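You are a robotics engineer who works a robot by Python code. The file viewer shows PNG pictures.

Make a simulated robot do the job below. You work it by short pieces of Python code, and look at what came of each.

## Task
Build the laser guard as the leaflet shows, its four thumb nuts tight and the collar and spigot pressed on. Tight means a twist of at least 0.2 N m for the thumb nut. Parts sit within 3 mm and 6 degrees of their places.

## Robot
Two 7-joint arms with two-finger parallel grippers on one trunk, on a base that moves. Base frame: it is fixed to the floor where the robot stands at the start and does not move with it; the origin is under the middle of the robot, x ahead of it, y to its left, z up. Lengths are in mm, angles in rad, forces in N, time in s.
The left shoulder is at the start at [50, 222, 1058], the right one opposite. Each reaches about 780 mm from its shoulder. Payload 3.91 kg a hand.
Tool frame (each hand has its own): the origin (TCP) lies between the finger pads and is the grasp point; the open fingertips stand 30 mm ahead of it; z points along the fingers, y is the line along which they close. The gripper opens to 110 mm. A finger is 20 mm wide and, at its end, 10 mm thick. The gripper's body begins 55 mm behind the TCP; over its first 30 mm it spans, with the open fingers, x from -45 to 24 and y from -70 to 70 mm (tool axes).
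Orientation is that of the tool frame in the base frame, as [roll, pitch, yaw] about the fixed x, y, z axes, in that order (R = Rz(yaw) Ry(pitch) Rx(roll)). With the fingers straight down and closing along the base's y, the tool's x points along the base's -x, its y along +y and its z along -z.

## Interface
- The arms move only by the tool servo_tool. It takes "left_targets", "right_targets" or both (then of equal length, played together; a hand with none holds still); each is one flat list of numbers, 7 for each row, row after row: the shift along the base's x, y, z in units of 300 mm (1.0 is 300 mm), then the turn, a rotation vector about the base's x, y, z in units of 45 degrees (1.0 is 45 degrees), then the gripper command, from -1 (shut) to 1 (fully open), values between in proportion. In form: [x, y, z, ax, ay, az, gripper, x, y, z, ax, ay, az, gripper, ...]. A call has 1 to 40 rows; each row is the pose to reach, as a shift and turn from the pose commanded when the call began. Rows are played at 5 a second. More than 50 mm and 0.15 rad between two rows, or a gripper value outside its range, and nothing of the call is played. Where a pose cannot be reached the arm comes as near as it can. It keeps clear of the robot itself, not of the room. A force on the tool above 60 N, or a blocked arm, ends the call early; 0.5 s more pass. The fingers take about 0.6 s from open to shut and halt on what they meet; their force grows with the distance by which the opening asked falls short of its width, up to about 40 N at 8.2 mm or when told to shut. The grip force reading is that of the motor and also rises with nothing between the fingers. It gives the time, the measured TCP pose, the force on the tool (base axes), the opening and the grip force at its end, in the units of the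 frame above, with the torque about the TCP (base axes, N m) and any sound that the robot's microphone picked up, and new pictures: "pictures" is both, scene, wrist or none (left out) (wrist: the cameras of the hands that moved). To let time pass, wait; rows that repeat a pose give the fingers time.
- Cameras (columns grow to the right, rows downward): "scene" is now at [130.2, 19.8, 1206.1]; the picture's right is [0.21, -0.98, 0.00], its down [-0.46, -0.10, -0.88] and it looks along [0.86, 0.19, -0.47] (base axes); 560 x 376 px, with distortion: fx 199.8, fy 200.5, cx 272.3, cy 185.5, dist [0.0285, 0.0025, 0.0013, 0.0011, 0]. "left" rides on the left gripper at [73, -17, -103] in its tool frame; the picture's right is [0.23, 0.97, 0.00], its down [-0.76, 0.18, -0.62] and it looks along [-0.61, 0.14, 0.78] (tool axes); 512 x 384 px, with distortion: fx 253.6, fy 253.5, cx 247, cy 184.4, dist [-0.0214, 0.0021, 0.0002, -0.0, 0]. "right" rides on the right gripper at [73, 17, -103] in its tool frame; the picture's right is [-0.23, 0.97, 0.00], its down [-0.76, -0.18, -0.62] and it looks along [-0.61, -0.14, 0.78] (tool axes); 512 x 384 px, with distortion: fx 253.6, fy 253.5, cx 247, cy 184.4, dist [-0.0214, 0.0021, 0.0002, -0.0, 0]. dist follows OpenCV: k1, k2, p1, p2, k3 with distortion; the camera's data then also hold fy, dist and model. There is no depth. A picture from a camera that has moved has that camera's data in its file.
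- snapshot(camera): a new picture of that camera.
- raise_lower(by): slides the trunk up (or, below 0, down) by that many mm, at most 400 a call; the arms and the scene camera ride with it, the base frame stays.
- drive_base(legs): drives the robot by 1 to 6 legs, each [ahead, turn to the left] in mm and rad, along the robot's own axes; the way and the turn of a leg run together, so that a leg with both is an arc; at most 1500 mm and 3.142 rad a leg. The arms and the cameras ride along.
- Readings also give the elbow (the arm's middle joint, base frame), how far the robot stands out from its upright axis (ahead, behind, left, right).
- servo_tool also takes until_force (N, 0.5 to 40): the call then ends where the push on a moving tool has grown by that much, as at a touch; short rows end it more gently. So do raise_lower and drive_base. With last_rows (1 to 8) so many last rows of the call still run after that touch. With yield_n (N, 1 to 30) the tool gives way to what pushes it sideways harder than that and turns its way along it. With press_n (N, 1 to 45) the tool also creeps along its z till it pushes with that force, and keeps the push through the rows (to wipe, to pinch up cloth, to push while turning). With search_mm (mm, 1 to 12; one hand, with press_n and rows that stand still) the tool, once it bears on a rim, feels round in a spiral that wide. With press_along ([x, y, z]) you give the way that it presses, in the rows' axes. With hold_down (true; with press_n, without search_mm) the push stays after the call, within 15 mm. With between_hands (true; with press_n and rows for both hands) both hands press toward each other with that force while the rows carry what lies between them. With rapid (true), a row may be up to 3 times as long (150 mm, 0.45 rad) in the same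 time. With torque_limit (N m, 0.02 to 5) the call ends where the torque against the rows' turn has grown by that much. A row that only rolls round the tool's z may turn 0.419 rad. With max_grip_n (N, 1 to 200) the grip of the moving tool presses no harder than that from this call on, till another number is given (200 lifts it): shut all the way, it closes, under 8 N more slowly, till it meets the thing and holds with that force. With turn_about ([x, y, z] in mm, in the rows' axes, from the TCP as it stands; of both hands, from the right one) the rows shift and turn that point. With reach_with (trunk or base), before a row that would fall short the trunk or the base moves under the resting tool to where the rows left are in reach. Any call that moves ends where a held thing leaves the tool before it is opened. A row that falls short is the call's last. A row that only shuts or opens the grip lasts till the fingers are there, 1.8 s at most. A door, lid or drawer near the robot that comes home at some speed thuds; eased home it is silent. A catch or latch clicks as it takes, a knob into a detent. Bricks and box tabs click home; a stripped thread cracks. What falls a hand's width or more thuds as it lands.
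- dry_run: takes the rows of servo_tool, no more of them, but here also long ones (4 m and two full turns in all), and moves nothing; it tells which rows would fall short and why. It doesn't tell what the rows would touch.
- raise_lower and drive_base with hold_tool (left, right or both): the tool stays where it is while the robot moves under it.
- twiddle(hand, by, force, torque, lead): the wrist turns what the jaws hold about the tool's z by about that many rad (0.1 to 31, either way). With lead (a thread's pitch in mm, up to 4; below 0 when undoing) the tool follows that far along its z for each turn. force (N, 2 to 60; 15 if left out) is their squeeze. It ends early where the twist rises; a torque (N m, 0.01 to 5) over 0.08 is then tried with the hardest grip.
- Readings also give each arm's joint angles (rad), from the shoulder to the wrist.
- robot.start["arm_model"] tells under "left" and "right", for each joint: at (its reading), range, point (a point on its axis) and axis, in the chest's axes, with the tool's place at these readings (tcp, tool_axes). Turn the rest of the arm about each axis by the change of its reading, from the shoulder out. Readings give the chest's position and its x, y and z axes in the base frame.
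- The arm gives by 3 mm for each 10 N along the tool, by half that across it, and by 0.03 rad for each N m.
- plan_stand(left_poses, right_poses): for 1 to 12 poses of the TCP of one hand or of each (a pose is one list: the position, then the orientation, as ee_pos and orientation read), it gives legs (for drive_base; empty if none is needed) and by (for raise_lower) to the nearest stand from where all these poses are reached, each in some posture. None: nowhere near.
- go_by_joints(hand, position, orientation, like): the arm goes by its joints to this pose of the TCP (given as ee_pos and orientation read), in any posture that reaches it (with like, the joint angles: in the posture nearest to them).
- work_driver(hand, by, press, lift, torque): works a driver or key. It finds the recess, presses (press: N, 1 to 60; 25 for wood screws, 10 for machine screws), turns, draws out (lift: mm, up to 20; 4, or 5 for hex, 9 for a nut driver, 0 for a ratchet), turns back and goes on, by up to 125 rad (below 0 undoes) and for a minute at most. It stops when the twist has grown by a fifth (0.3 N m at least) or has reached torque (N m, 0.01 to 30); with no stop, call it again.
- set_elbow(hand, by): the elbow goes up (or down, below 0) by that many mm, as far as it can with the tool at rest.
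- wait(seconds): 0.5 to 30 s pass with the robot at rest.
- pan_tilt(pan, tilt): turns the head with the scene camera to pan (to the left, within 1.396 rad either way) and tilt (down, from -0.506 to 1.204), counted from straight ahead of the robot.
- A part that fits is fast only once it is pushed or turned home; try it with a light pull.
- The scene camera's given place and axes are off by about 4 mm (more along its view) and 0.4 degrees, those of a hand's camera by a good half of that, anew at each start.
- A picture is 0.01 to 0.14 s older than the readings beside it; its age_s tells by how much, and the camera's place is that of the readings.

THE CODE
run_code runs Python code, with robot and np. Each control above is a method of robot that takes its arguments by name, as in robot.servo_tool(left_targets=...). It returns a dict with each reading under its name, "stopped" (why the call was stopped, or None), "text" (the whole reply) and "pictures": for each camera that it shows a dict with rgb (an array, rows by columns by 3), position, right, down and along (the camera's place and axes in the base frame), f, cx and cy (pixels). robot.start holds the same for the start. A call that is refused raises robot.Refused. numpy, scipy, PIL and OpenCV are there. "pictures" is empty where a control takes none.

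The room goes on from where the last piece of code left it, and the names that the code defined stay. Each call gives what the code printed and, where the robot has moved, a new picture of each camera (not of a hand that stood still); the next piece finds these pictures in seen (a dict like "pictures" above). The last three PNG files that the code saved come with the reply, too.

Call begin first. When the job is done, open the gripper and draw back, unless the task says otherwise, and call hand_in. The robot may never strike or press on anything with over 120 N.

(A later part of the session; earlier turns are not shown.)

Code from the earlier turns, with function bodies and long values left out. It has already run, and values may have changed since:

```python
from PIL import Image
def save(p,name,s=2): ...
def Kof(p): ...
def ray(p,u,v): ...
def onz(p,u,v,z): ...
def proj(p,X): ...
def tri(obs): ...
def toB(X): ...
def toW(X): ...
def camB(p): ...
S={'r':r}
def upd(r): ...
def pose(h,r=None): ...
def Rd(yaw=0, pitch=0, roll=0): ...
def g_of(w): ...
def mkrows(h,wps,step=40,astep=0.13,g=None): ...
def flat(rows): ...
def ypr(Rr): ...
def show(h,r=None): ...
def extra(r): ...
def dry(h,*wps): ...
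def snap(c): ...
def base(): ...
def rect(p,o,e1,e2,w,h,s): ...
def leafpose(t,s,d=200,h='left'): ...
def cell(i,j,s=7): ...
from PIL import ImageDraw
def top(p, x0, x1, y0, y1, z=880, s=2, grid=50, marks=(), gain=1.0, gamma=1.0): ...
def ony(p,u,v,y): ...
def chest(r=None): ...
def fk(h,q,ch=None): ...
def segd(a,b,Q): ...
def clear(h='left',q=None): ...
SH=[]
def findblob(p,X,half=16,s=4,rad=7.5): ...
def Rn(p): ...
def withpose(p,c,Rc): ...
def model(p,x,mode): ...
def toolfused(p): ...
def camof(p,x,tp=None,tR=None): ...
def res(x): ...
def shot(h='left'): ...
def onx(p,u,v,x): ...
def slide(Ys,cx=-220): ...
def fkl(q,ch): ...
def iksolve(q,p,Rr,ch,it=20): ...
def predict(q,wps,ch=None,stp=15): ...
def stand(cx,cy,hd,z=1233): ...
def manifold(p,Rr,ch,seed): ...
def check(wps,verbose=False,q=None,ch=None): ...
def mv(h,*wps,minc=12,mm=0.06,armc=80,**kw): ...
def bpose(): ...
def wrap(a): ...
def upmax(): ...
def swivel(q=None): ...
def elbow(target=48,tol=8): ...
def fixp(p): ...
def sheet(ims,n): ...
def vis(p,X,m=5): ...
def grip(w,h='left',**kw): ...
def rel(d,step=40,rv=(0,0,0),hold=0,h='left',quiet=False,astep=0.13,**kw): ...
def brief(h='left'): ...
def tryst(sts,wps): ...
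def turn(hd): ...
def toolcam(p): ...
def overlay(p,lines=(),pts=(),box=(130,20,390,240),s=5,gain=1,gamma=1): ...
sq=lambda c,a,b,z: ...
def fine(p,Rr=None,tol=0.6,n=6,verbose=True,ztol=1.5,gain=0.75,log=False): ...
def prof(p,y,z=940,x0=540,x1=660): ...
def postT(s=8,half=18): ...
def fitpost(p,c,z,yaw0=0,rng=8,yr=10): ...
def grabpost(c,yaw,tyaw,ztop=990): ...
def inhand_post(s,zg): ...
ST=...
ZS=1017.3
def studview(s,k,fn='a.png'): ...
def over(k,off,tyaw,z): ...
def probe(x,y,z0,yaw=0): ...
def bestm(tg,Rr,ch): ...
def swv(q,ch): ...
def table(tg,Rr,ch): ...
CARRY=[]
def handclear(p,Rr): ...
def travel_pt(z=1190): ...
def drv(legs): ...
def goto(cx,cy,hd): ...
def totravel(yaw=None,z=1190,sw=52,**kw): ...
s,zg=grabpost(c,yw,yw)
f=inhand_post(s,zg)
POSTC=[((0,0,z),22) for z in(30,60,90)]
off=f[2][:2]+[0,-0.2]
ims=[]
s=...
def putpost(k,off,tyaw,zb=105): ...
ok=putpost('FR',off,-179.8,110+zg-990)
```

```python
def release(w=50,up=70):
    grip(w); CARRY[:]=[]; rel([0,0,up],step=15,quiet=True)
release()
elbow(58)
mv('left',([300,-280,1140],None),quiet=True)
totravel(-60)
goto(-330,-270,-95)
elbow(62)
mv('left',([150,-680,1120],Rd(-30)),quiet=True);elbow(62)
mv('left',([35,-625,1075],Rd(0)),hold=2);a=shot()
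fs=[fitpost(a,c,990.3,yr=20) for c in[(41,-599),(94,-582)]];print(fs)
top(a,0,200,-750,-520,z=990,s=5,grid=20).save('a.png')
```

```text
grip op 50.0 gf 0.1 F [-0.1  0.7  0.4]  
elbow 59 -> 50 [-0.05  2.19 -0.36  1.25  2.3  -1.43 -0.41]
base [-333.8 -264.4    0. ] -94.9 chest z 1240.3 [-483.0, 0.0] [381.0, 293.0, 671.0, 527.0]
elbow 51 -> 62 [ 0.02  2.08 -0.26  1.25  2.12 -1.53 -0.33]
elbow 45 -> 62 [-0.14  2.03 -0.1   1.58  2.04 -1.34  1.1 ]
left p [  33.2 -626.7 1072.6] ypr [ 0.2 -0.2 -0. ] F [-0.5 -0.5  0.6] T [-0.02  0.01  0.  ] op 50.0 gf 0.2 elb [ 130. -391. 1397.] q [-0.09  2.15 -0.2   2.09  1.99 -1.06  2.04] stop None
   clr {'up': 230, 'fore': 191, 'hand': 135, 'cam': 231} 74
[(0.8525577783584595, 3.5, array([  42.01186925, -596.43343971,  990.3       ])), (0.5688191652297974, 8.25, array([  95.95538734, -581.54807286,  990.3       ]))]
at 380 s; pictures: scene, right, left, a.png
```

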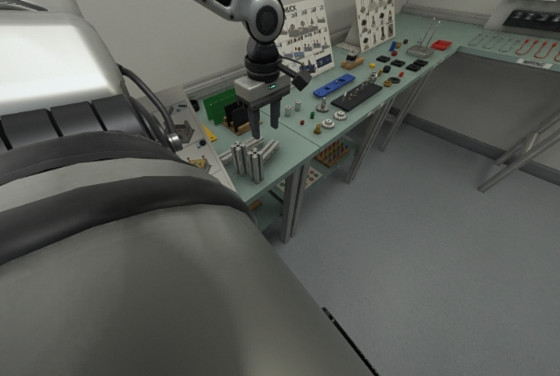

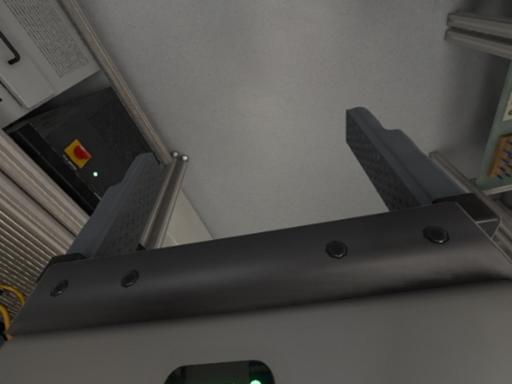

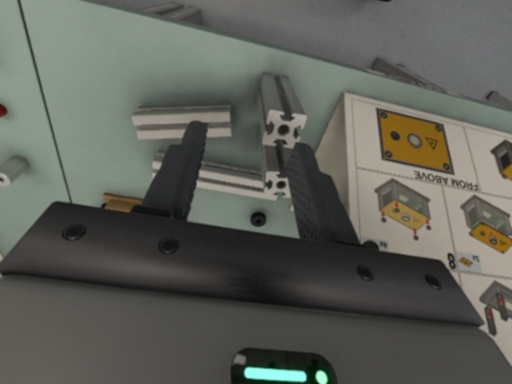

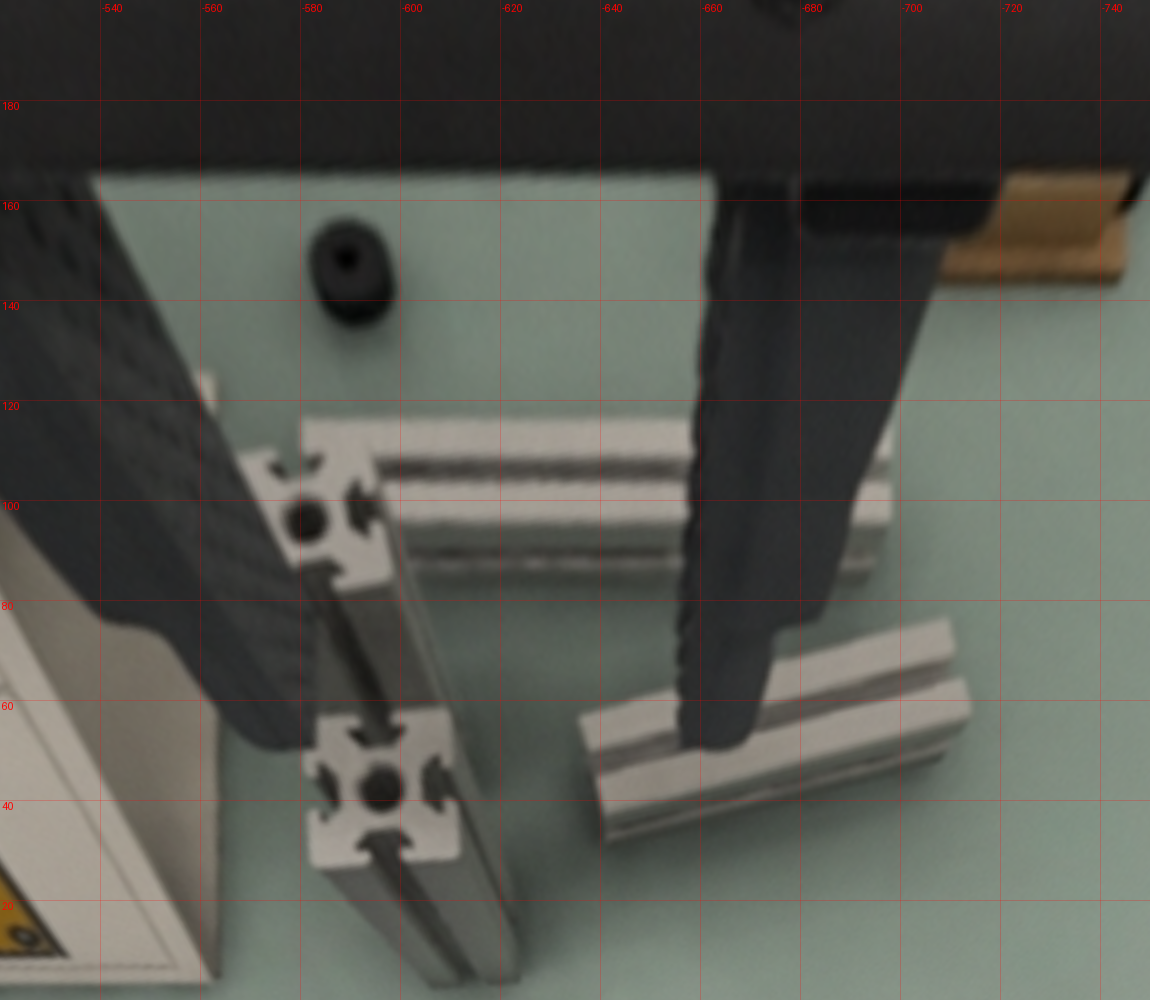

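```python
c=fs[0][2][:2];yw=fs[0][1]
print(check([([c[0],c[1],1075],Rd(yw)),([c[0],c[1],985],Rd(yw))]),handclear(np.r_[c,985],Rd(yw)))
mv('left',([c[0],c[1],1070],Rd(yw)),quiet=True);elbow(55,6)
s,zg=grabpost(c,yw,yw)
f=inhand_post(s,zg);show('left');print(clear())
```

```text
{'margin': 0.38, 'joint': 2, 'err': np.float64(0.0), 'up': 204, 'fore': 129, 'q': [-0.22, 2.04, -0.34, 2.16, 1.7, -0.85, 2.23], 'elb': [149.0, -405.0, 1363.0]} 17.401320164993663
left p [  40.5 -594.  1034.8] ypr [3.8 0.2 0.4] F [-0.1  0.8 -0.1] T [0.02 0.01 0.01] op 55.6 gf 0.1 elb [ 137. -385. 1396.] q [-0.04  2.14 -0.39  2.19  1.86 -0.93  2.14] stop None
   clr {'up': 226, 'fore': 159, 'hand': 95, 'cam': 195} 40
fine [  42.6 -597.  1029.9] [ 3.67 -0.32 -0.06] after 1
post (0.853866696357727, 4.0, array([  43.0094333 , -596.36368323,  990.        ]))
fine [  42.5 -595.7  985.1] [ 3.68 -0.3  -0.09] after 1
grip op 29.9 gf 40.1 F [0.2 0.2 0. ]  
 p [  43.8 -594.7 1009.4] ypr [ 3.8  0.3 -0.1] F [ 1.  -0.2 -1.1] T [ 0.02 -0.    0.01] op 29.9 |  
in hand top (0.7814548015594482, -0.75, array([-0.50213876, -0.16010759, -4.26817795]))
left p [  43.8 -594.7 1009.4] ypr [ 3.8  0.3 -0.1] F [ 1.  -0.2 -1.1] T [ 0.02 -0.    0.01] op 29.9 gf 40.1 elb [ 147. -392. 1378.] q [-0.11  2.09 -0.39  2.18  1.77 -0.88  2.19] stop None
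{'up': 216, 'fore': 142, 'hand': 88, 'cam': 183}
at 388 s; pictures: scene, left, a.png
```

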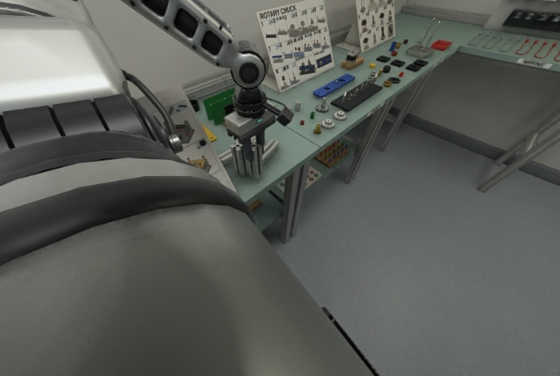

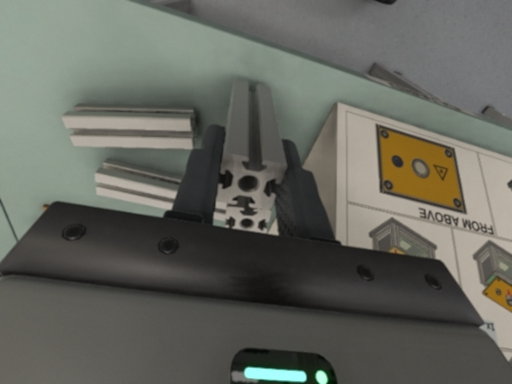

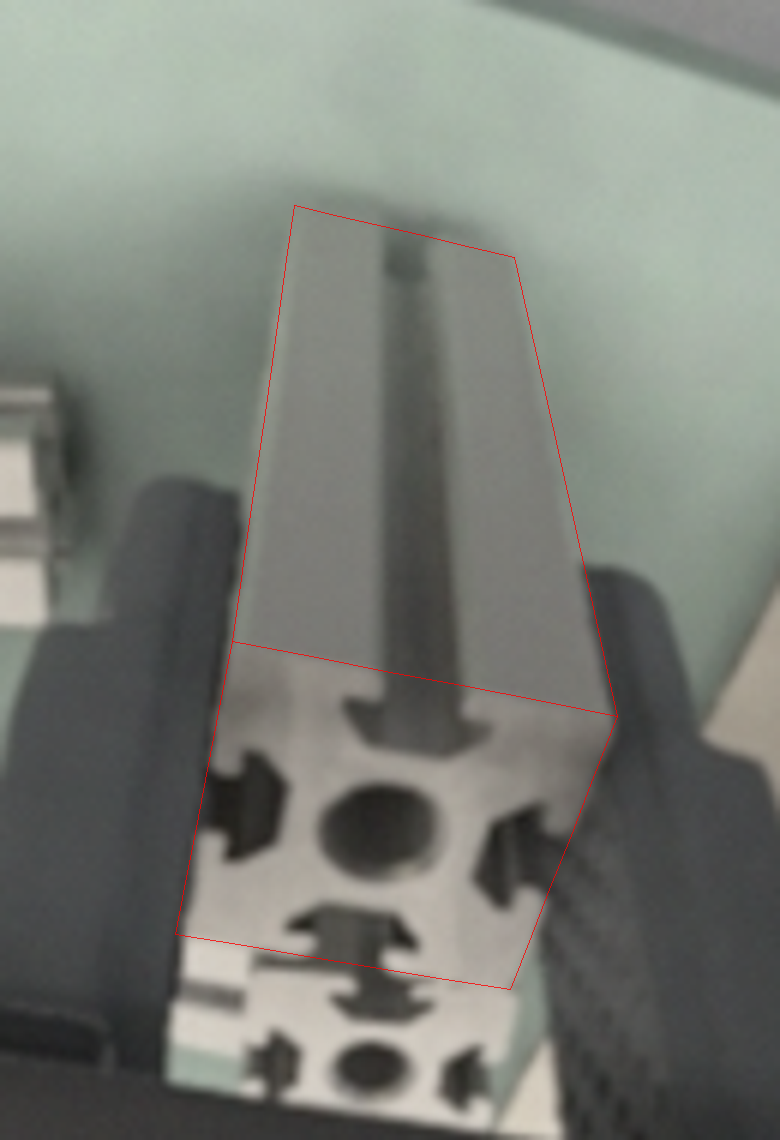

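```python
CARRY[:]=POSTC; off=f[2][:2]+[0,-0.2]
elbow(64,4)
mv('left',([45,-620,1070],None),quiet=True);elbow(64,4)
mv('left',([45,-650,1125],None),quiet=True);elbow(64,4)
mv('left',([150,-680,1135],Rd(-40)),quiet=True)
totravel(-100)
goto(-255,-88,-55)
for z in (1150,1000): table([266,-79,z],Rd(-180),chest())
```

```text
elbow 50 -> 62 [ 0.06  1.92 -0.44  2.18  1.65 -1.07  2.23]
elbow 68 -> 65 [-0.07  2.05  0.    1.96  1.99 -1.33  2.08]
elbow 88 -> 52 [-0.    2.18 -0.38  1.29  2.27 -1.44 -0.53]
base [-251.1  -91.2    0. ] -53.82 chest z 1241.1 [-483.0, -1.0] [381.0, 293.0, 667.0, 527.0]
[ 266  -79 1150] 30:-0.04/215 38:0.07/215 52:0.26/215 61:0.39/215 71:0.44/215 80:0.43/214 q7 -1.8
[ 266  -79 1000] 30:0.25/106 39:0.36/106 47:0.40/106 60:0.40/106 69:0.40/106 84:0.40/106 q7 -1.8
at 403 s; pictures: scene, right, left
```

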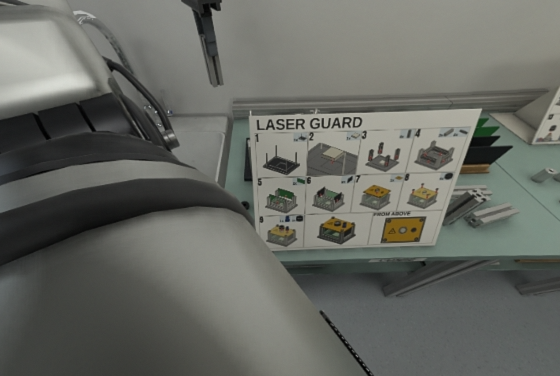

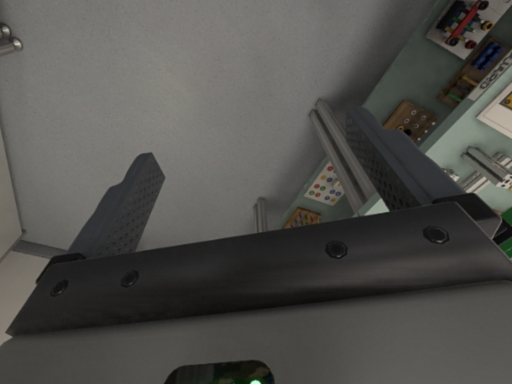

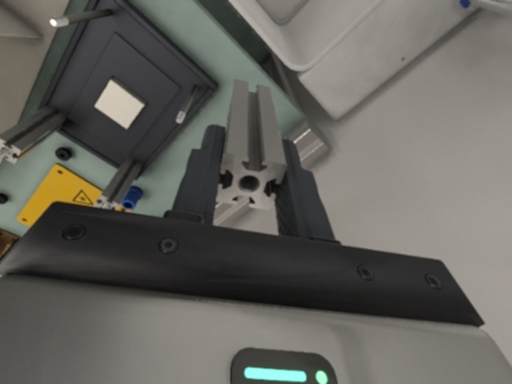

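```python
mv('left',([340,-70,1160],Rd(-150)),quiet=True);elbow(62,5)
mv('left',([250,-79.3,1142],Rd(-179.8)),hold=2);elbow(62,5)
ims=[]
for d in [(0,0,0),(0,5,0),(0,-9,0)]:
    if any(d): rel(d,hold=2,quiet=True)
    s=shot(); ims.append(studview(s,'FL',None))
sheet(ims,3).save('a.png')
```

```text
elbow 69 -> 61 [ 0.15  2.14 -0.3   1.77  2.11 -1.36 -1.66]
left p [ 252.4  -79.8 1143.8] ypr [-1.8e+02  1.0e-01  1.0e-01] F [ 0.5  0.3 -2.2] T [-0.01  0.01 -0.01] op 29.9 gf 40.0 elb [ 146.  182. 1391.] q [ 0.37  2.13 -0.38  2.14  2.04 -1.34 -1.9 ] stop None
   clr {'up': 251, 'fore': 203, 'hand': 83, 'cam': 186} 60
at 410 s; pictures: scene, left, a.png
```

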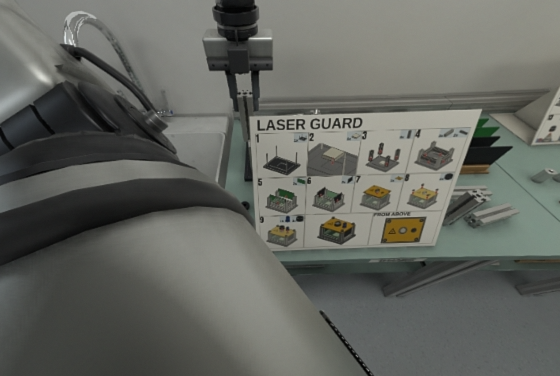

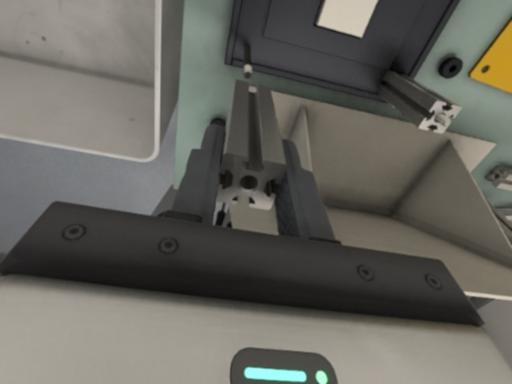

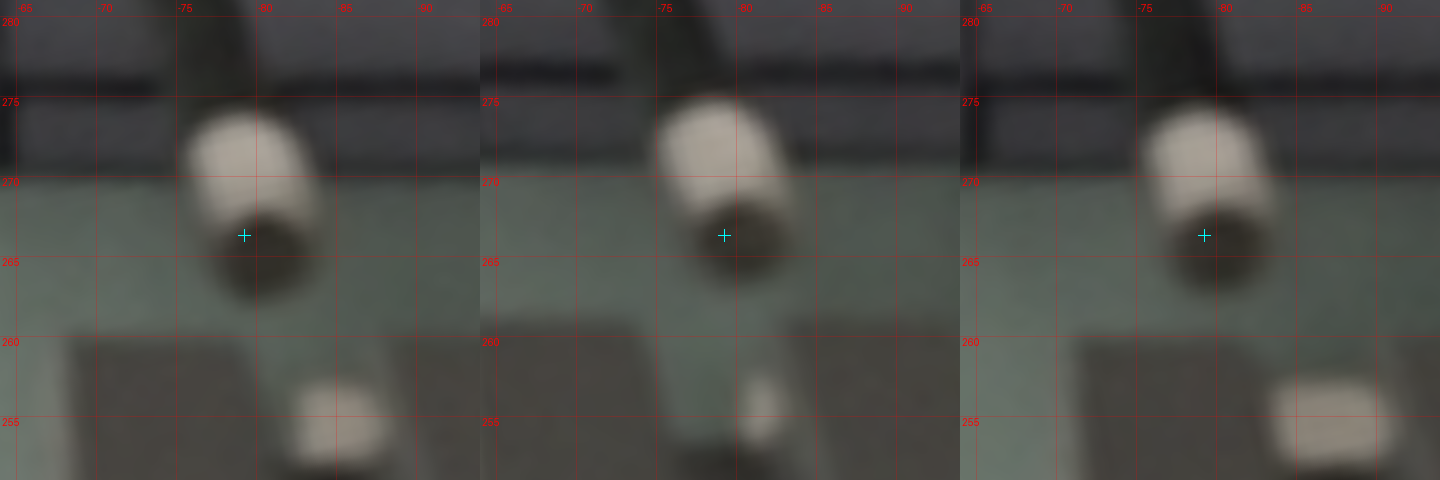

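```python
ST['FR']=np.array([266.4,-279.8]);ST['FL']=np.array([265.9,-79.7])
ok=putpost('FL',off,-179.8,110+zg-990)
print(ok)
if ok:
    release(); elbow(62,5)
    mv('left',([300,-90,1120],None),quiet=True)
    totravel(-100)
    goto(-330,-270,-95)
    elbow(60)
    mv('left',([150,-680,1120],Rd(-85)),quiet=True);elbow(60)
    mv('left',([96,-620,1075],Rd(-81.5)),hold=2);a=shot()
    fs=[fitpost(a,(96,-581.5),990.3,yaw0=8)];print(fs)
    for yw in(-81.5,8.5,98.5,-171.5): print(yw,[round(handclear(np.array([96,-581.5,z]),Rd(yw))) for z in(985,1030,1070,1110)])
```

```text
{'margin': 0.45, 'joint': 4, 'err': np.float64(0.0), 'up': 236, 'fore': 106, 'q': [0.09, 1.9, -0.52, 2.11, 1.66, -1.06, -1.78], 'elb': [194.0, 161.0, 1328.0]}
fine [ 266.6  -79.7 1127.4] [-1.7999e+02  5.0000e-02  1.1000e-01] after 3
 p [ 265.5  -79.  1107. ] ypr [-1.798e+02 -2.000e-01  1.000e-01] F [ 1.5  0.7 -1.2] T [ 0.01 -0.13  0.02] op 29.9 |  
 p [ 265.7  -80.2 1015.7] ypr [ 1.799e+02 -1.000e-01  1.000e-01] F [ 3.2 -1.3 -0.5] T [-0.01 -0.02  0.01] op 29.9 |  
 p [ 266.2  -78.9 1000.5] ypr [-1.799e+02  1.000e-01  1.000e-01] F [ 0.3  0.3 -1.3] T [ 0.01 -0.01  0.  ] op 29.9 | stopped in row 13 (left hand): the force on the tool changed by as much as was asked; the commanded pose now lies on the row's line, as far along as the tool got 
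seat [ 265.8  -79.7 1000.8] bottom z 895.1 [-1.799e+02  1.000e-01  1.000e-01] {'up': 237, 'fore': 106, 'hand': 98, 'cam': 178}
True
grip op 49.9 gf 0.0 F [-0.6  0.2  0.9]  
base [-331.4 -266.8    0. ] -95.47 chest z 1241.5 [-484.0, -1.0] [383.0, 293.0, 674.0, 527.0]
elbow 41 -> 59 [-0.14  2.06 -0.13  1.59  2.08 -1.31  0.13]
left p [  96.7 -621.2 1075. ] ypr [-81.8   0.1   0.2] F [ 0.5 -0.   0. ] T [-0.01  0.03  0.  ] op 49.9 gf 0.0 elb [ 148. -365. 1384.] q [ 0.12  2.1  -0.44  1.99  1.96 -1.11  0.41] stop None
   clr {'up': 220, 'fore': 164, 'hand': 108, 'cam': 108} 71
[(0.8373139500617981, 10.5, array([  96.84975168, -581.51201288,  990.3       ]))]
-81.5 [26, 29, 32, 37]
8.5 [-13, -7, 11, 31]
98.5 [10, 10, 15, 27]
-171.5 [-11, -7, 11, 31]
at 442 s; pictures: scene, right, left
```

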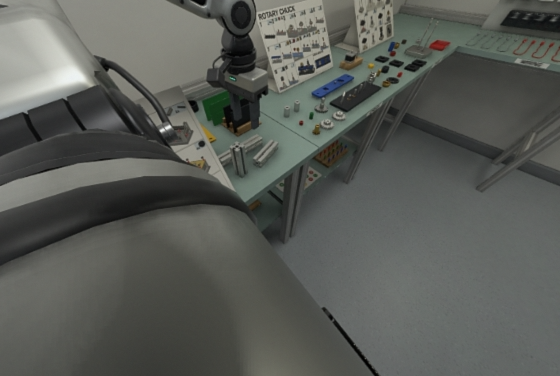

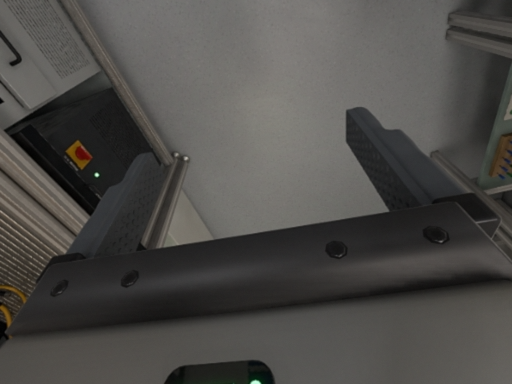

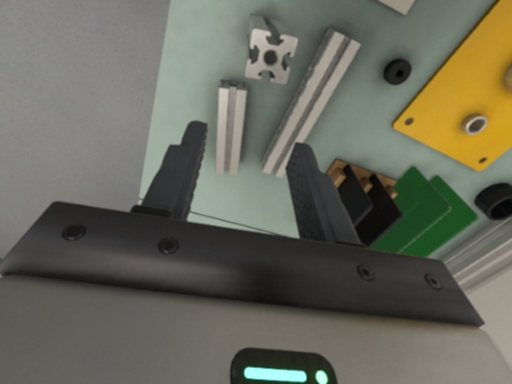

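```python
c=fs[0][2][:2];yw=fs[0][1]
mv('left',([c[0],c[1],1070],Rd(yw-90)),quiet=True);elbow(48,5)
print(check([([c[0],c[1],985],Rd(yw-90))]))
s,zg=grabpost(c,yw,yw-90)
f=inhand_post(s,zg);show('left');print(clear())
```

```text
{'margin': 0.41, 'joint': 2, 'err': np.float64(0.0), 'up': 199, 'fore': 90, 'q': [0.1, 2.01, -0.7, 2.09, 1.73, -0.87, 0.56], 'elb': [159.0, -368.0, 1359.0]}
left p [  97.2 -580.6 1034.8] ypr [-79.5  -0.1   0.1] F [ 0.2  0.7 -0.2] T [0.   0.04 0.04] op 55.6 gf 0.0 elb [ 144. -348. 1391.] q [ 0.19  2.13 -0.68  2.11  1.89 -0.94  0.47] stop None
   clr {'up': 221, 'fore': 121, 'hand': 64, 'cam': 84} 27
fine [  97.6 -581.8 1030.6] [-79.41  -0.27  -0.2 ] after 1
post (0.6399241089820862, 10.0, array([  96.92706221, -580.99066764,  990.        ]))
Traceback (most recent call last):
  File "code67", line 5, in <module>
    s,zg=grabpost(c,yw,yw-90)
         ~~~~~~~~^^^^^^^^^^^^
  File "code49", line 6, in grabpost
    assert f[0]>0.7 and np.linalg.norm(f[2][:2]-c[:2])<4
           ^^^^^^^^^^^^^^^^^^^^^^^^^^^^^^^^^^^^^^^^^^^^^
AssertionError
at 444 s; pictures: scene, left
```

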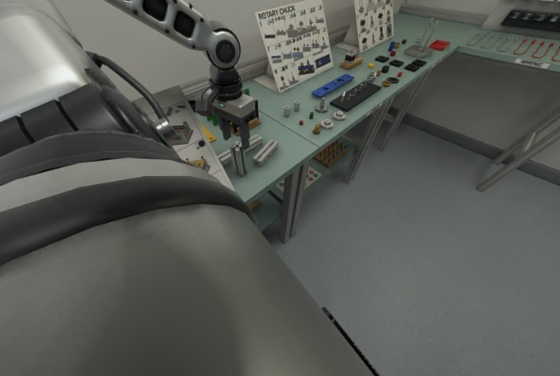

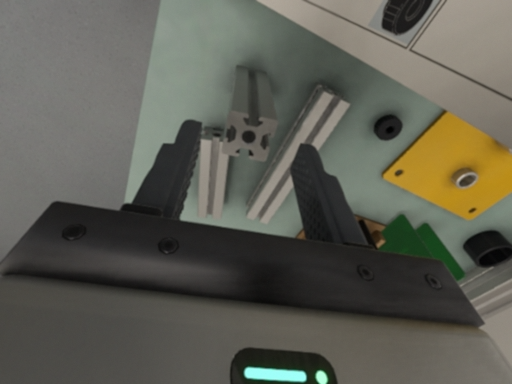

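```python
c2=np.array([96.9,-581.2])
rel([-0.5,0.4,-25],step=5,until_force=4); assert not S['r']['stopped']
rel([0,0,-17],step=4,until_force=4); assert not S['r']['stopped']
s=fine([c2[0],c2[1],988],Rd(-79.8),tol=0.8,n=3)
print(clear())
grip(0,max_grip_n=40)
s=shot(); zg=s['tf'][2]
rel([0,0,25],step=8,hold=1)
s=shot();f=inhand_post(s,zg)
```

```text
p [  96.9 -581.5 1004.7] ypr [-79.3  -0.2  -0.3] F [-0.1  0.3 -0.1] T [ 0.02 -0.01 -0.03] op 55.6 |  
 p [  97.3 -582.6  987.3] ypr [-79.3  -0.2  -0.3] F [0.2 0.5 0.4] T [-0.01  0.03 -0.02] op 55.6 |  
fine [  96.7 -581.3  987.9] [-79.58  -0.    -0.1 ] after 1
{'up': 200, 'fore': 91, 'hand': 64, 'cam': 61}
grip op 29.9 gf 40.3 F [ 0.5 -0.7  0.6]  
 p [  95.9 -581.1 1013.9] ypr [-79.5   0.1  -0.1] F [-0.4 -0.6 -2.3] T [0.01 0.02 0.04] op 29.9 |  
in hand top (0.520784318447113, -2.0, array([ 1.3325211 , -0.04653266, -2.0797512 ]))
at 450 s; pictures: scene, left, a.png
```

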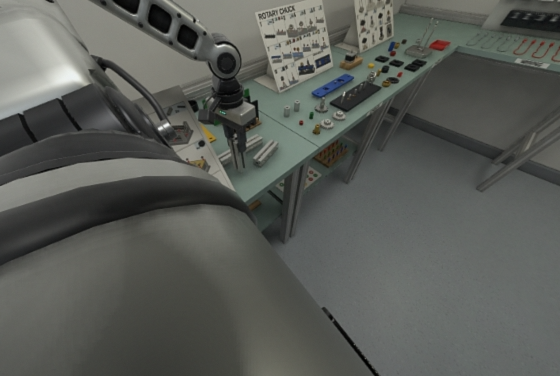

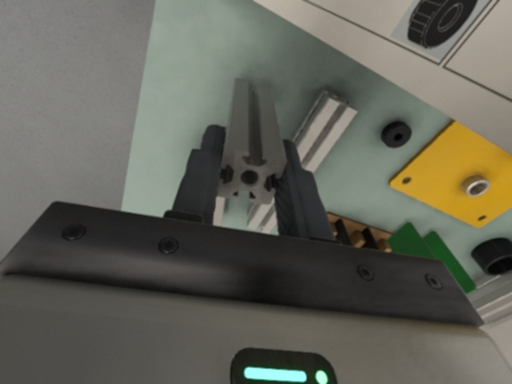

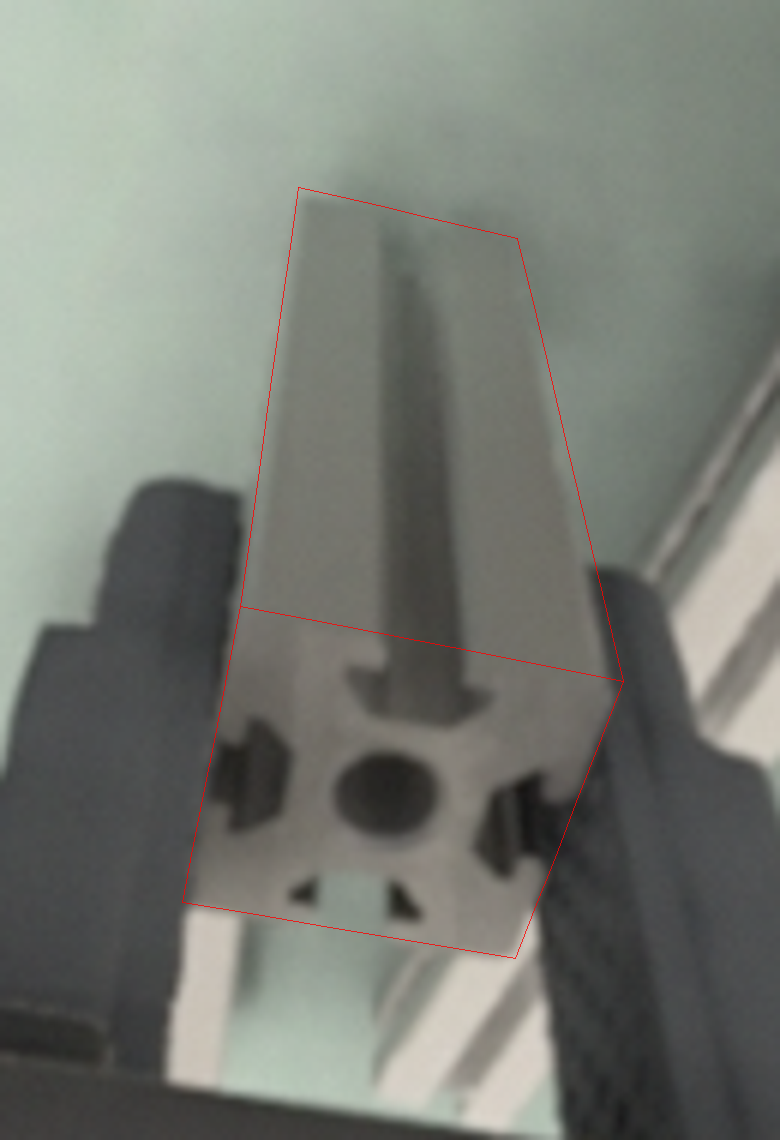

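```python
CARRY[:]=POSTC
mv('left',([98,-630,1060],None),quiet=True);elbow(62,4)
mv('left',([150,-680,1130],None),quiet=True)
totravel(-50)
goto(-255,-88,-65)
mv('left',([425,-79,1145],Rd(0.2)),hold=2);elbow(52,6)
s=shot();f=inhand_post(s,zg);studview(s,'BL','b.png')
```

```text
elbow 62 -> 54 [-0.04  2.16 -0.33  1.26  2.24 -1.46  0.35]
base [-255.1  -87.6    0. ] -64.82 chest z 1241.2 [-484.0, -1.0] [385.0, 293.0, 666.0, 528.0]
left p [ 423.5  -77.3 1145.2] ypr [ 0.5 -0.3 -0. ] F [ 0.2  0.1 -1.8] T [ 0.01  0.   -0.01] op 29.9 gf 40.3 elb [ 191.   81. 1400.] q [ 0.19  2.16 -0.64  1.44  2.23 -1.31  0.67] stop None
   clr {'up': 216, 'fore': 277, 'hand': 254, 'cam': 206} 174
in hand top (0.7034844756126404, -0.75, array([ 1.16220352, -0.34857597, -2.0797512 ]))
at 461 s; pictures: scene, right, left, a.png, b.png
```

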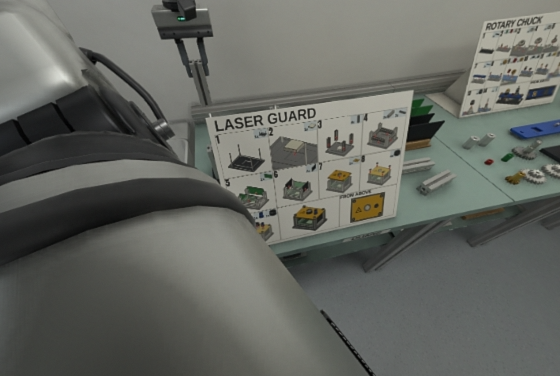

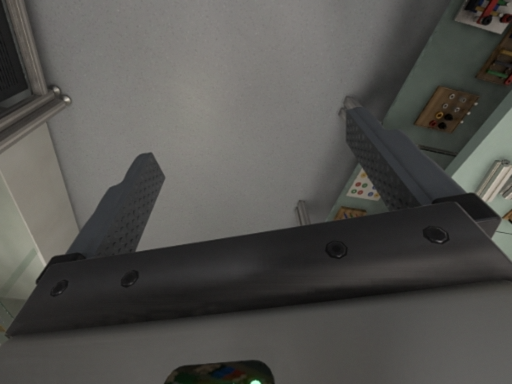

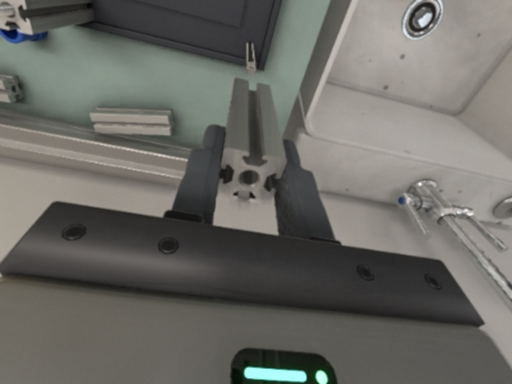

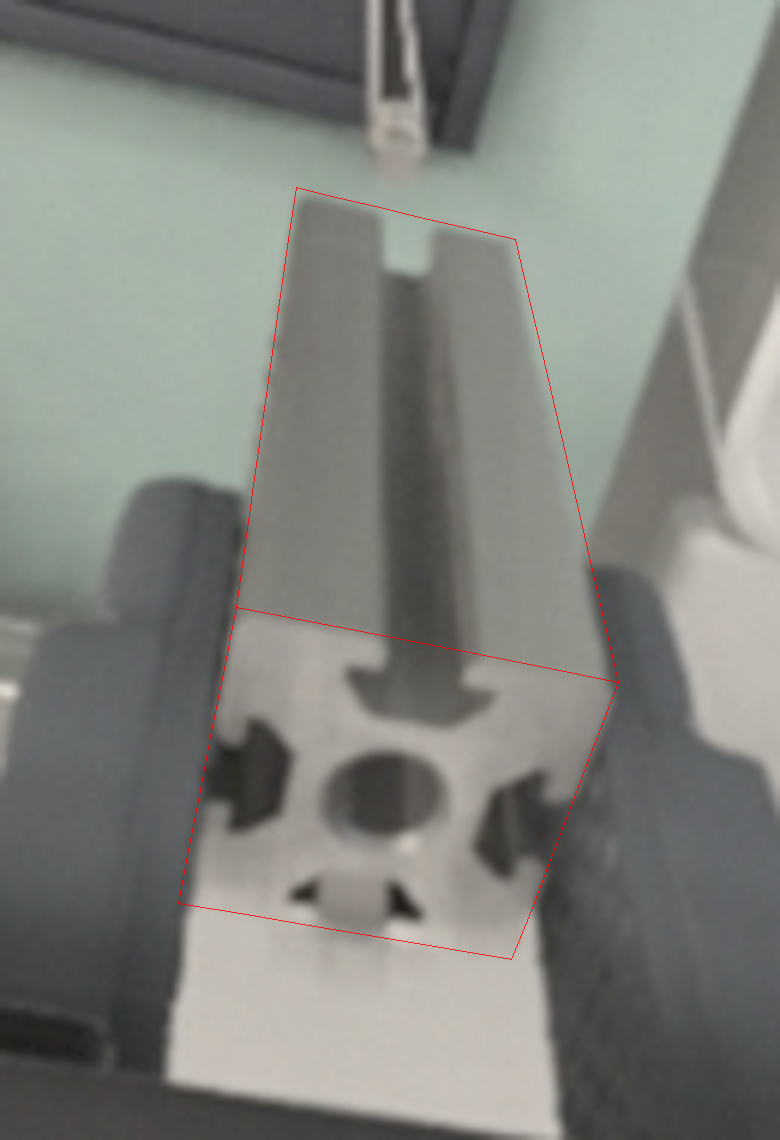

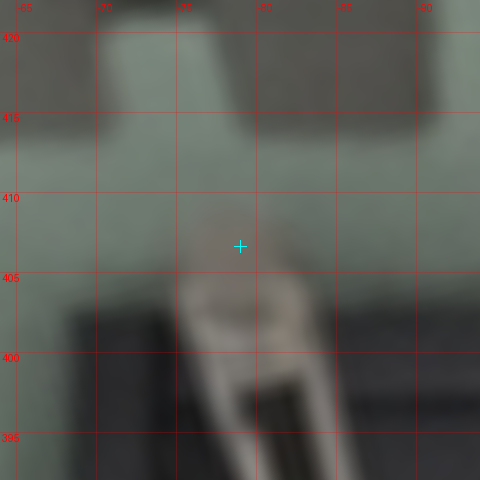

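```python
ST['BL']=np.array([406.2,-79.3])
ok=putpost('BL',np.array([0.5,-0.3]),0.2,110+zg-990)
print(ok)
if ok:
    release(70);elbow(52,6)
    pv=[]
    for c,yw in[([390,-100,1080],0),([390,-260,1080],0),([283,-260,1080],-179),([283,-100,1080],-179)]:
        if yw==-179 and len(pv)==2: mv('left',([340,-260,1090],Rd(-90)),quiet=True)
        mv('left',(c,Rd(yw)),hold=2,quiet=True);elbow(55);pv.append(shot())
    for k,p in zip(['BL','BR','FR','FL'],pv): print(k,fitpost(p,ST[k],1005,yr=4))
    sheet([top(p,round(ST[k][0])-25,round(ST[k][0])+25,round(ST[k][1])-25,round(ST[k][1])+25,z=1005,s=10,grid=5) for k,p in zip(['BL','BR','FL','FR'],[pv[0],pv[1],pv[3],pv[2]])],2).save('a.png')
```

```text
{'margin': 0.39, 'joint': 2, 'err': np.float64(0.0), 'up': 199, 'fore': 210, 'q': [0.1, 1.99, -0.79, 1.57, 2.09, -0.96, 0.78], 'elb': [222.0, 77.0, 1349.0]}
fine [ 406.9  -78.7 1130.8] [-0.02  0.26 -0.04] after 1
 p [ 406.5  -79.1 1108.4] ypr [ 0.   0.2 -0. ] F [-1.3 -0.1 -1.5] T [0.02 0.04 0.  ] op 29.9 |  
 p [ 405.2  -79.5 1021. ] ypr [ 0.   0.3 -0. ] F [ 0.6 -0.3 -1.3] T [-0.04  0.    0.  ] op 29.9 |  
 p [ 406.2  -80.2 1002.8] ypr [0.  0.2 0. ] F [ 0.8  1.5 -1.9] T [-0.02 -0.01 -0.02] op 29.9 | stopped in row 15 (left hand): the force on the tool changed by as much as was asked; the commanded pose now lies on the row's line, as far along as the tool got 
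seat [ 405.9  -80.1 1003.1] bottom z 895.2 [0.  0.2 0. ] {'up': 200, 'fore': 210, 'hand': 236, 'cam': 168}
True
grip op 69.6 gf 0.1 F [ 0.4 -0.2  0.2]  
elbow 71 -> 55 [-0.37  2.13  0.08  1.84  2.03 -1.14 -1.69]
BL (0.7951940894126892, 0.0, array([ 406.7       ,  -79.63333333, 1005.        ]))
BR (0.7410596609115601, 0.75, array([ 407.56660955, -279.5912736 , 1005.        ]))
FR (0.8694551587104797, 0.25, array([ 266.57248283, -281.13259342, 1005.        ]))
FL (0.8307074904441833, 0.0, array([ 265.73333333,  -80.36666667, 1005.        ]))
at 488 s; pictures: scene, left, a.png
```

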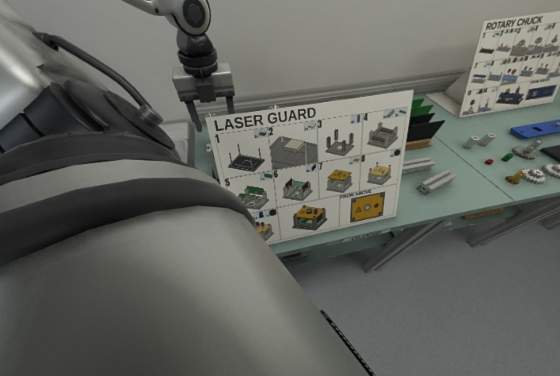

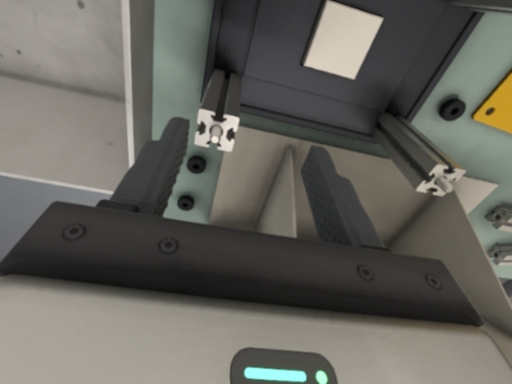

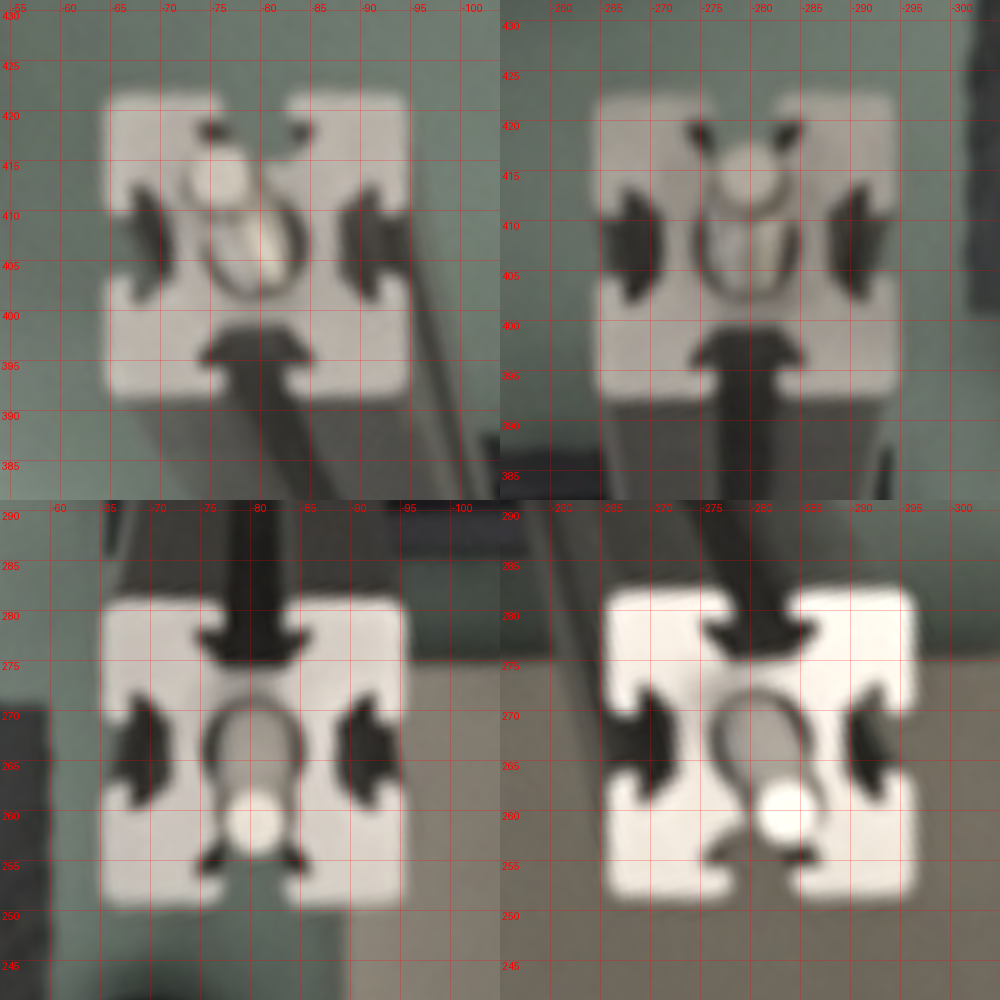

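```python
def railT(L,s,pad=4):
    nx=int((L+2*pad)*s); ny=int((30+2*pad)*s)
    x=(np.arange(nx)+.5)/s-nx/s/2; y=(np.arange(ny)+.5)/s-ny/s/2
    return x,y
def railview(p,c,ang,L,z=910,s=6,pad=10):
    a=np.radians(ang); ex=np.array([np.cos(a),np.sin(a),0]); ey=np.array([np.sin(a),-np.cos(a),0])
    W=L+2*pad;H=30+2*pad
    im=Image.fromarray(rect(p,np.array([c[0],c[1],z])-W/2*ex-H/2*ey,ex,ey,W,H,s)); d=ImageDraw.Draw(im,'RGBA')
    d.rectangle([pad*s,pad*s,(pad+L)*s,(pad+30)*s],outline=(255,0,0,160))
    for k in range(-5,6):
        for x0 in(pad,pad+L): d.line([((x0+k)*s,0),((x0+k)*s,10 if k%5 else 20)],fill=(255,0,0,255))
    return im
allv=[fixp(p) for p in SH if p['hand']=='left']
RL={'nearL':((169.5,-637.5),-90,170),'nearS':((94,-690),-76,110),'farS':((489,-235),-81,110),'farL':((540,-466),-87,170)}
ims=[]
for k,(c,ang,L) in RL.items():
    a=np.radians(ang);e=np.array([np.cos(a),np.sin(a)])
    vs=[p for p in allv if all(vis(p,[*(np.array(c)+t*L/2*e),910],3) for t in(-1,-.5,0,.5,1))]
    vs=sorted(vs,key=lambda p:np.linalg.norm(p['position']-[*c,910]))[:3]
    print(k,[(p['id'],(p['position']-[*c,910]).round().tolist()) for p in vs])
    RL[k]=(c,ang,L,vs)
sheet([railview(p,*RL[k][:3],s=4) for k in('nearL','farL') for p in RL[k][3]],2).save('a.png')
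sheet([railview(p,*RL[k][:3],s=5) for k in('nearS','farS') for p in RL[k][3]],2).save('b.png')
```

```text
nearL [(132, [-103.0, 125.0, 223.0]), (131, [-103.0, 126.0, 227.0]), (130, [-102.0, 87.0, 266.0])]
nearS [(132, [-27.0, 177.0, 223.0]), (131, [-28.0, 178.0, 227.0]), (130, [-26.0, 140.0, 266.0])]
farS [(85, [-26.0, -122.0, 177.0]), (84, [-27.0, -123.0, 177.0]), (86, [-27.0, -122.0, 201.0])]
farL [(79, [-114.0, 113.0, 283.0]), (40, [-156.0, -125.0, 274.0]), (25, [-234.0, -34.0, 260.0])]
at 488 s; pictures: a.png, b.png
```

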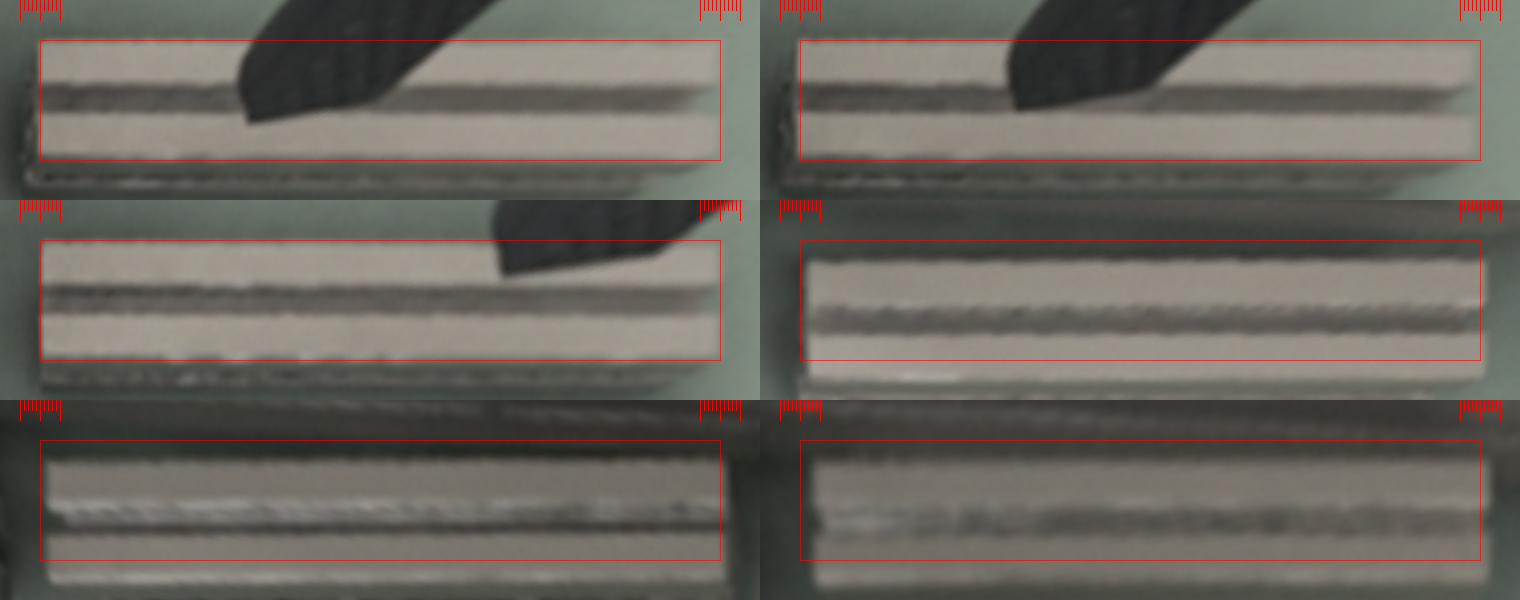

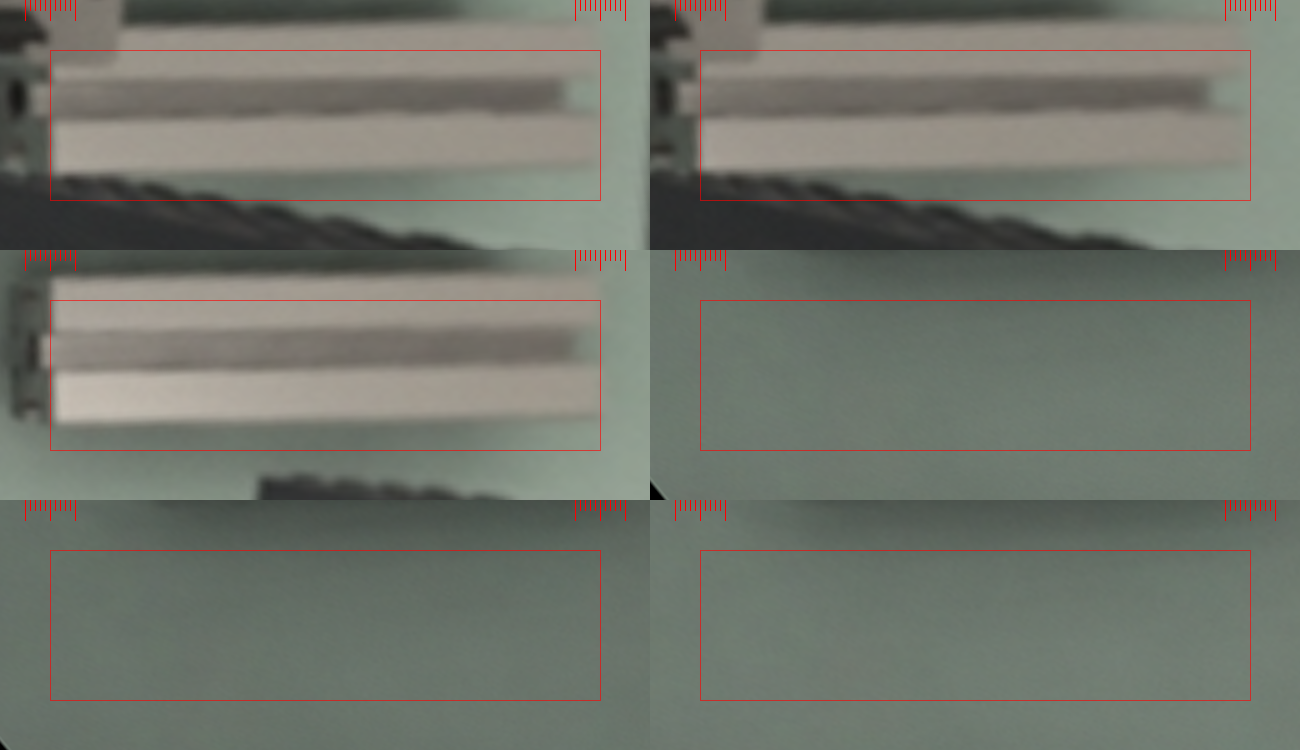

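```python
vs=[p for p in allv if vis(p,[500,-200,910],3) or vis(p,[520,-220,910],3)]
print([(p['id'],p['tf'].round().tolist()) for p in vs])
sel=[p for p in vs if p['id'] in(34,35,36,41,46,47,48,52,53,54,56,57,58,59,60,62,64,66,79,80,84,86,87,95)]
ims=[]
for p in sel:
    im=top(p,440,600,-320,-130,z=910,s=1.5,grid=50);ImageDraw.Draw(im).text((120,220),str(p['id']),fill='yellow');ims.append(im)
sheet(ims,5).save('a.png')
```

```text
[(0, [343.0, -503.0, 1111.0]), (16, [389.0, -502.0, 1177.0]), (17, [360.0, -501.0, 1031.0]), (20, [381.0, -560.0, 1060.0]), (21, [380.0, -501.0, 1101.0]), (22, [360.0, -501.0, 1101.0]), (23, [359.0, -482.0, 1099.0]), (24, [360.0, -481.0, 1070.0]), (25, [380.0, -482.0, 1068.0]), (26, [379.0, -499.0, 1069.0]), (27, [380.0, -501.0, 1101.0]), (28, [348.0, -501.0, 1100.0]), (29, [350.0, -500.0, 1101.0]), (30, [352.0, -500.0, 1100.0]), (31, [351.0, -500.0, 1100.0]), (32, [351.0, -499.0, 1101.0]), (33, [351.0, -499.0, 1101.0]), (34, [340.0, -200.0, 1150.0]), (35, [339.0, -181.0, 1084.0]), (36, [342.0, -169.0, 1086.0]), (39, [329.0, -730.0, 1100.0]), (41, [344.0, -185.0, 1091.0]), (42, [338.0, -214.0, 1092.0]), (46, [482.0, -69.0, 1071.0]), (47, [470.0, -69.0, 1071.0]), (48, [490.0, -21.0, 1071.0]), (50, [403.0, -181.0, 1082.0]), (51, [342.0, -180.0, 1078.0]), (52, [321.0, -180.0, 1081.0]), (66, [336.0, -181.0, 950.0]), (67, [338.0, -180.0, 942.0]), (68, [336.0, -179.0, 942.0]), (69, [338.0, -179.0, 942.0]), (70, [338.0, -179.0, 942.0]), (71, [337.0, -179.0, 939.0]), (72, [336.0, -180.0, 938.0]), (73, [336.0, -180.0, 938.0]), (74, [338.0, -180.0, 939.0]), (75, [338.0, -179.0, 939.0]), (76, [338.0, -180.0, 938.0]), (77, [336.0, -180.0, 933.0]), (78, [338.0, -180.0, 999.0]), (79, [501.0, -335.0, 1091.0]), (80, [505.0, -290.0, 1088.0]), (81, [536.0, -337.0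, 1035.0]), (82, [534.0, -336.0, 1031.0]), (83, [534.0, -337.0, 1030.0]), (84, [536.0, -336.0, 985.0]), (85, [536.0, -336.0, 985.0]), (86, [535.0, -336.0, 1009.0]), (87, [424.0, -278.0, 1159.0]), (88, [409.0, -279.0, 1132.0]), (89, [408.0, -279.0, 1127.0]), (90, [408.0, -279.0, 1000.0]), (137, [424.0, -77.0, 1145.0]), (142, [388.0, -259.0, 1081.0])]
at 488 s; pictures: a.png
```

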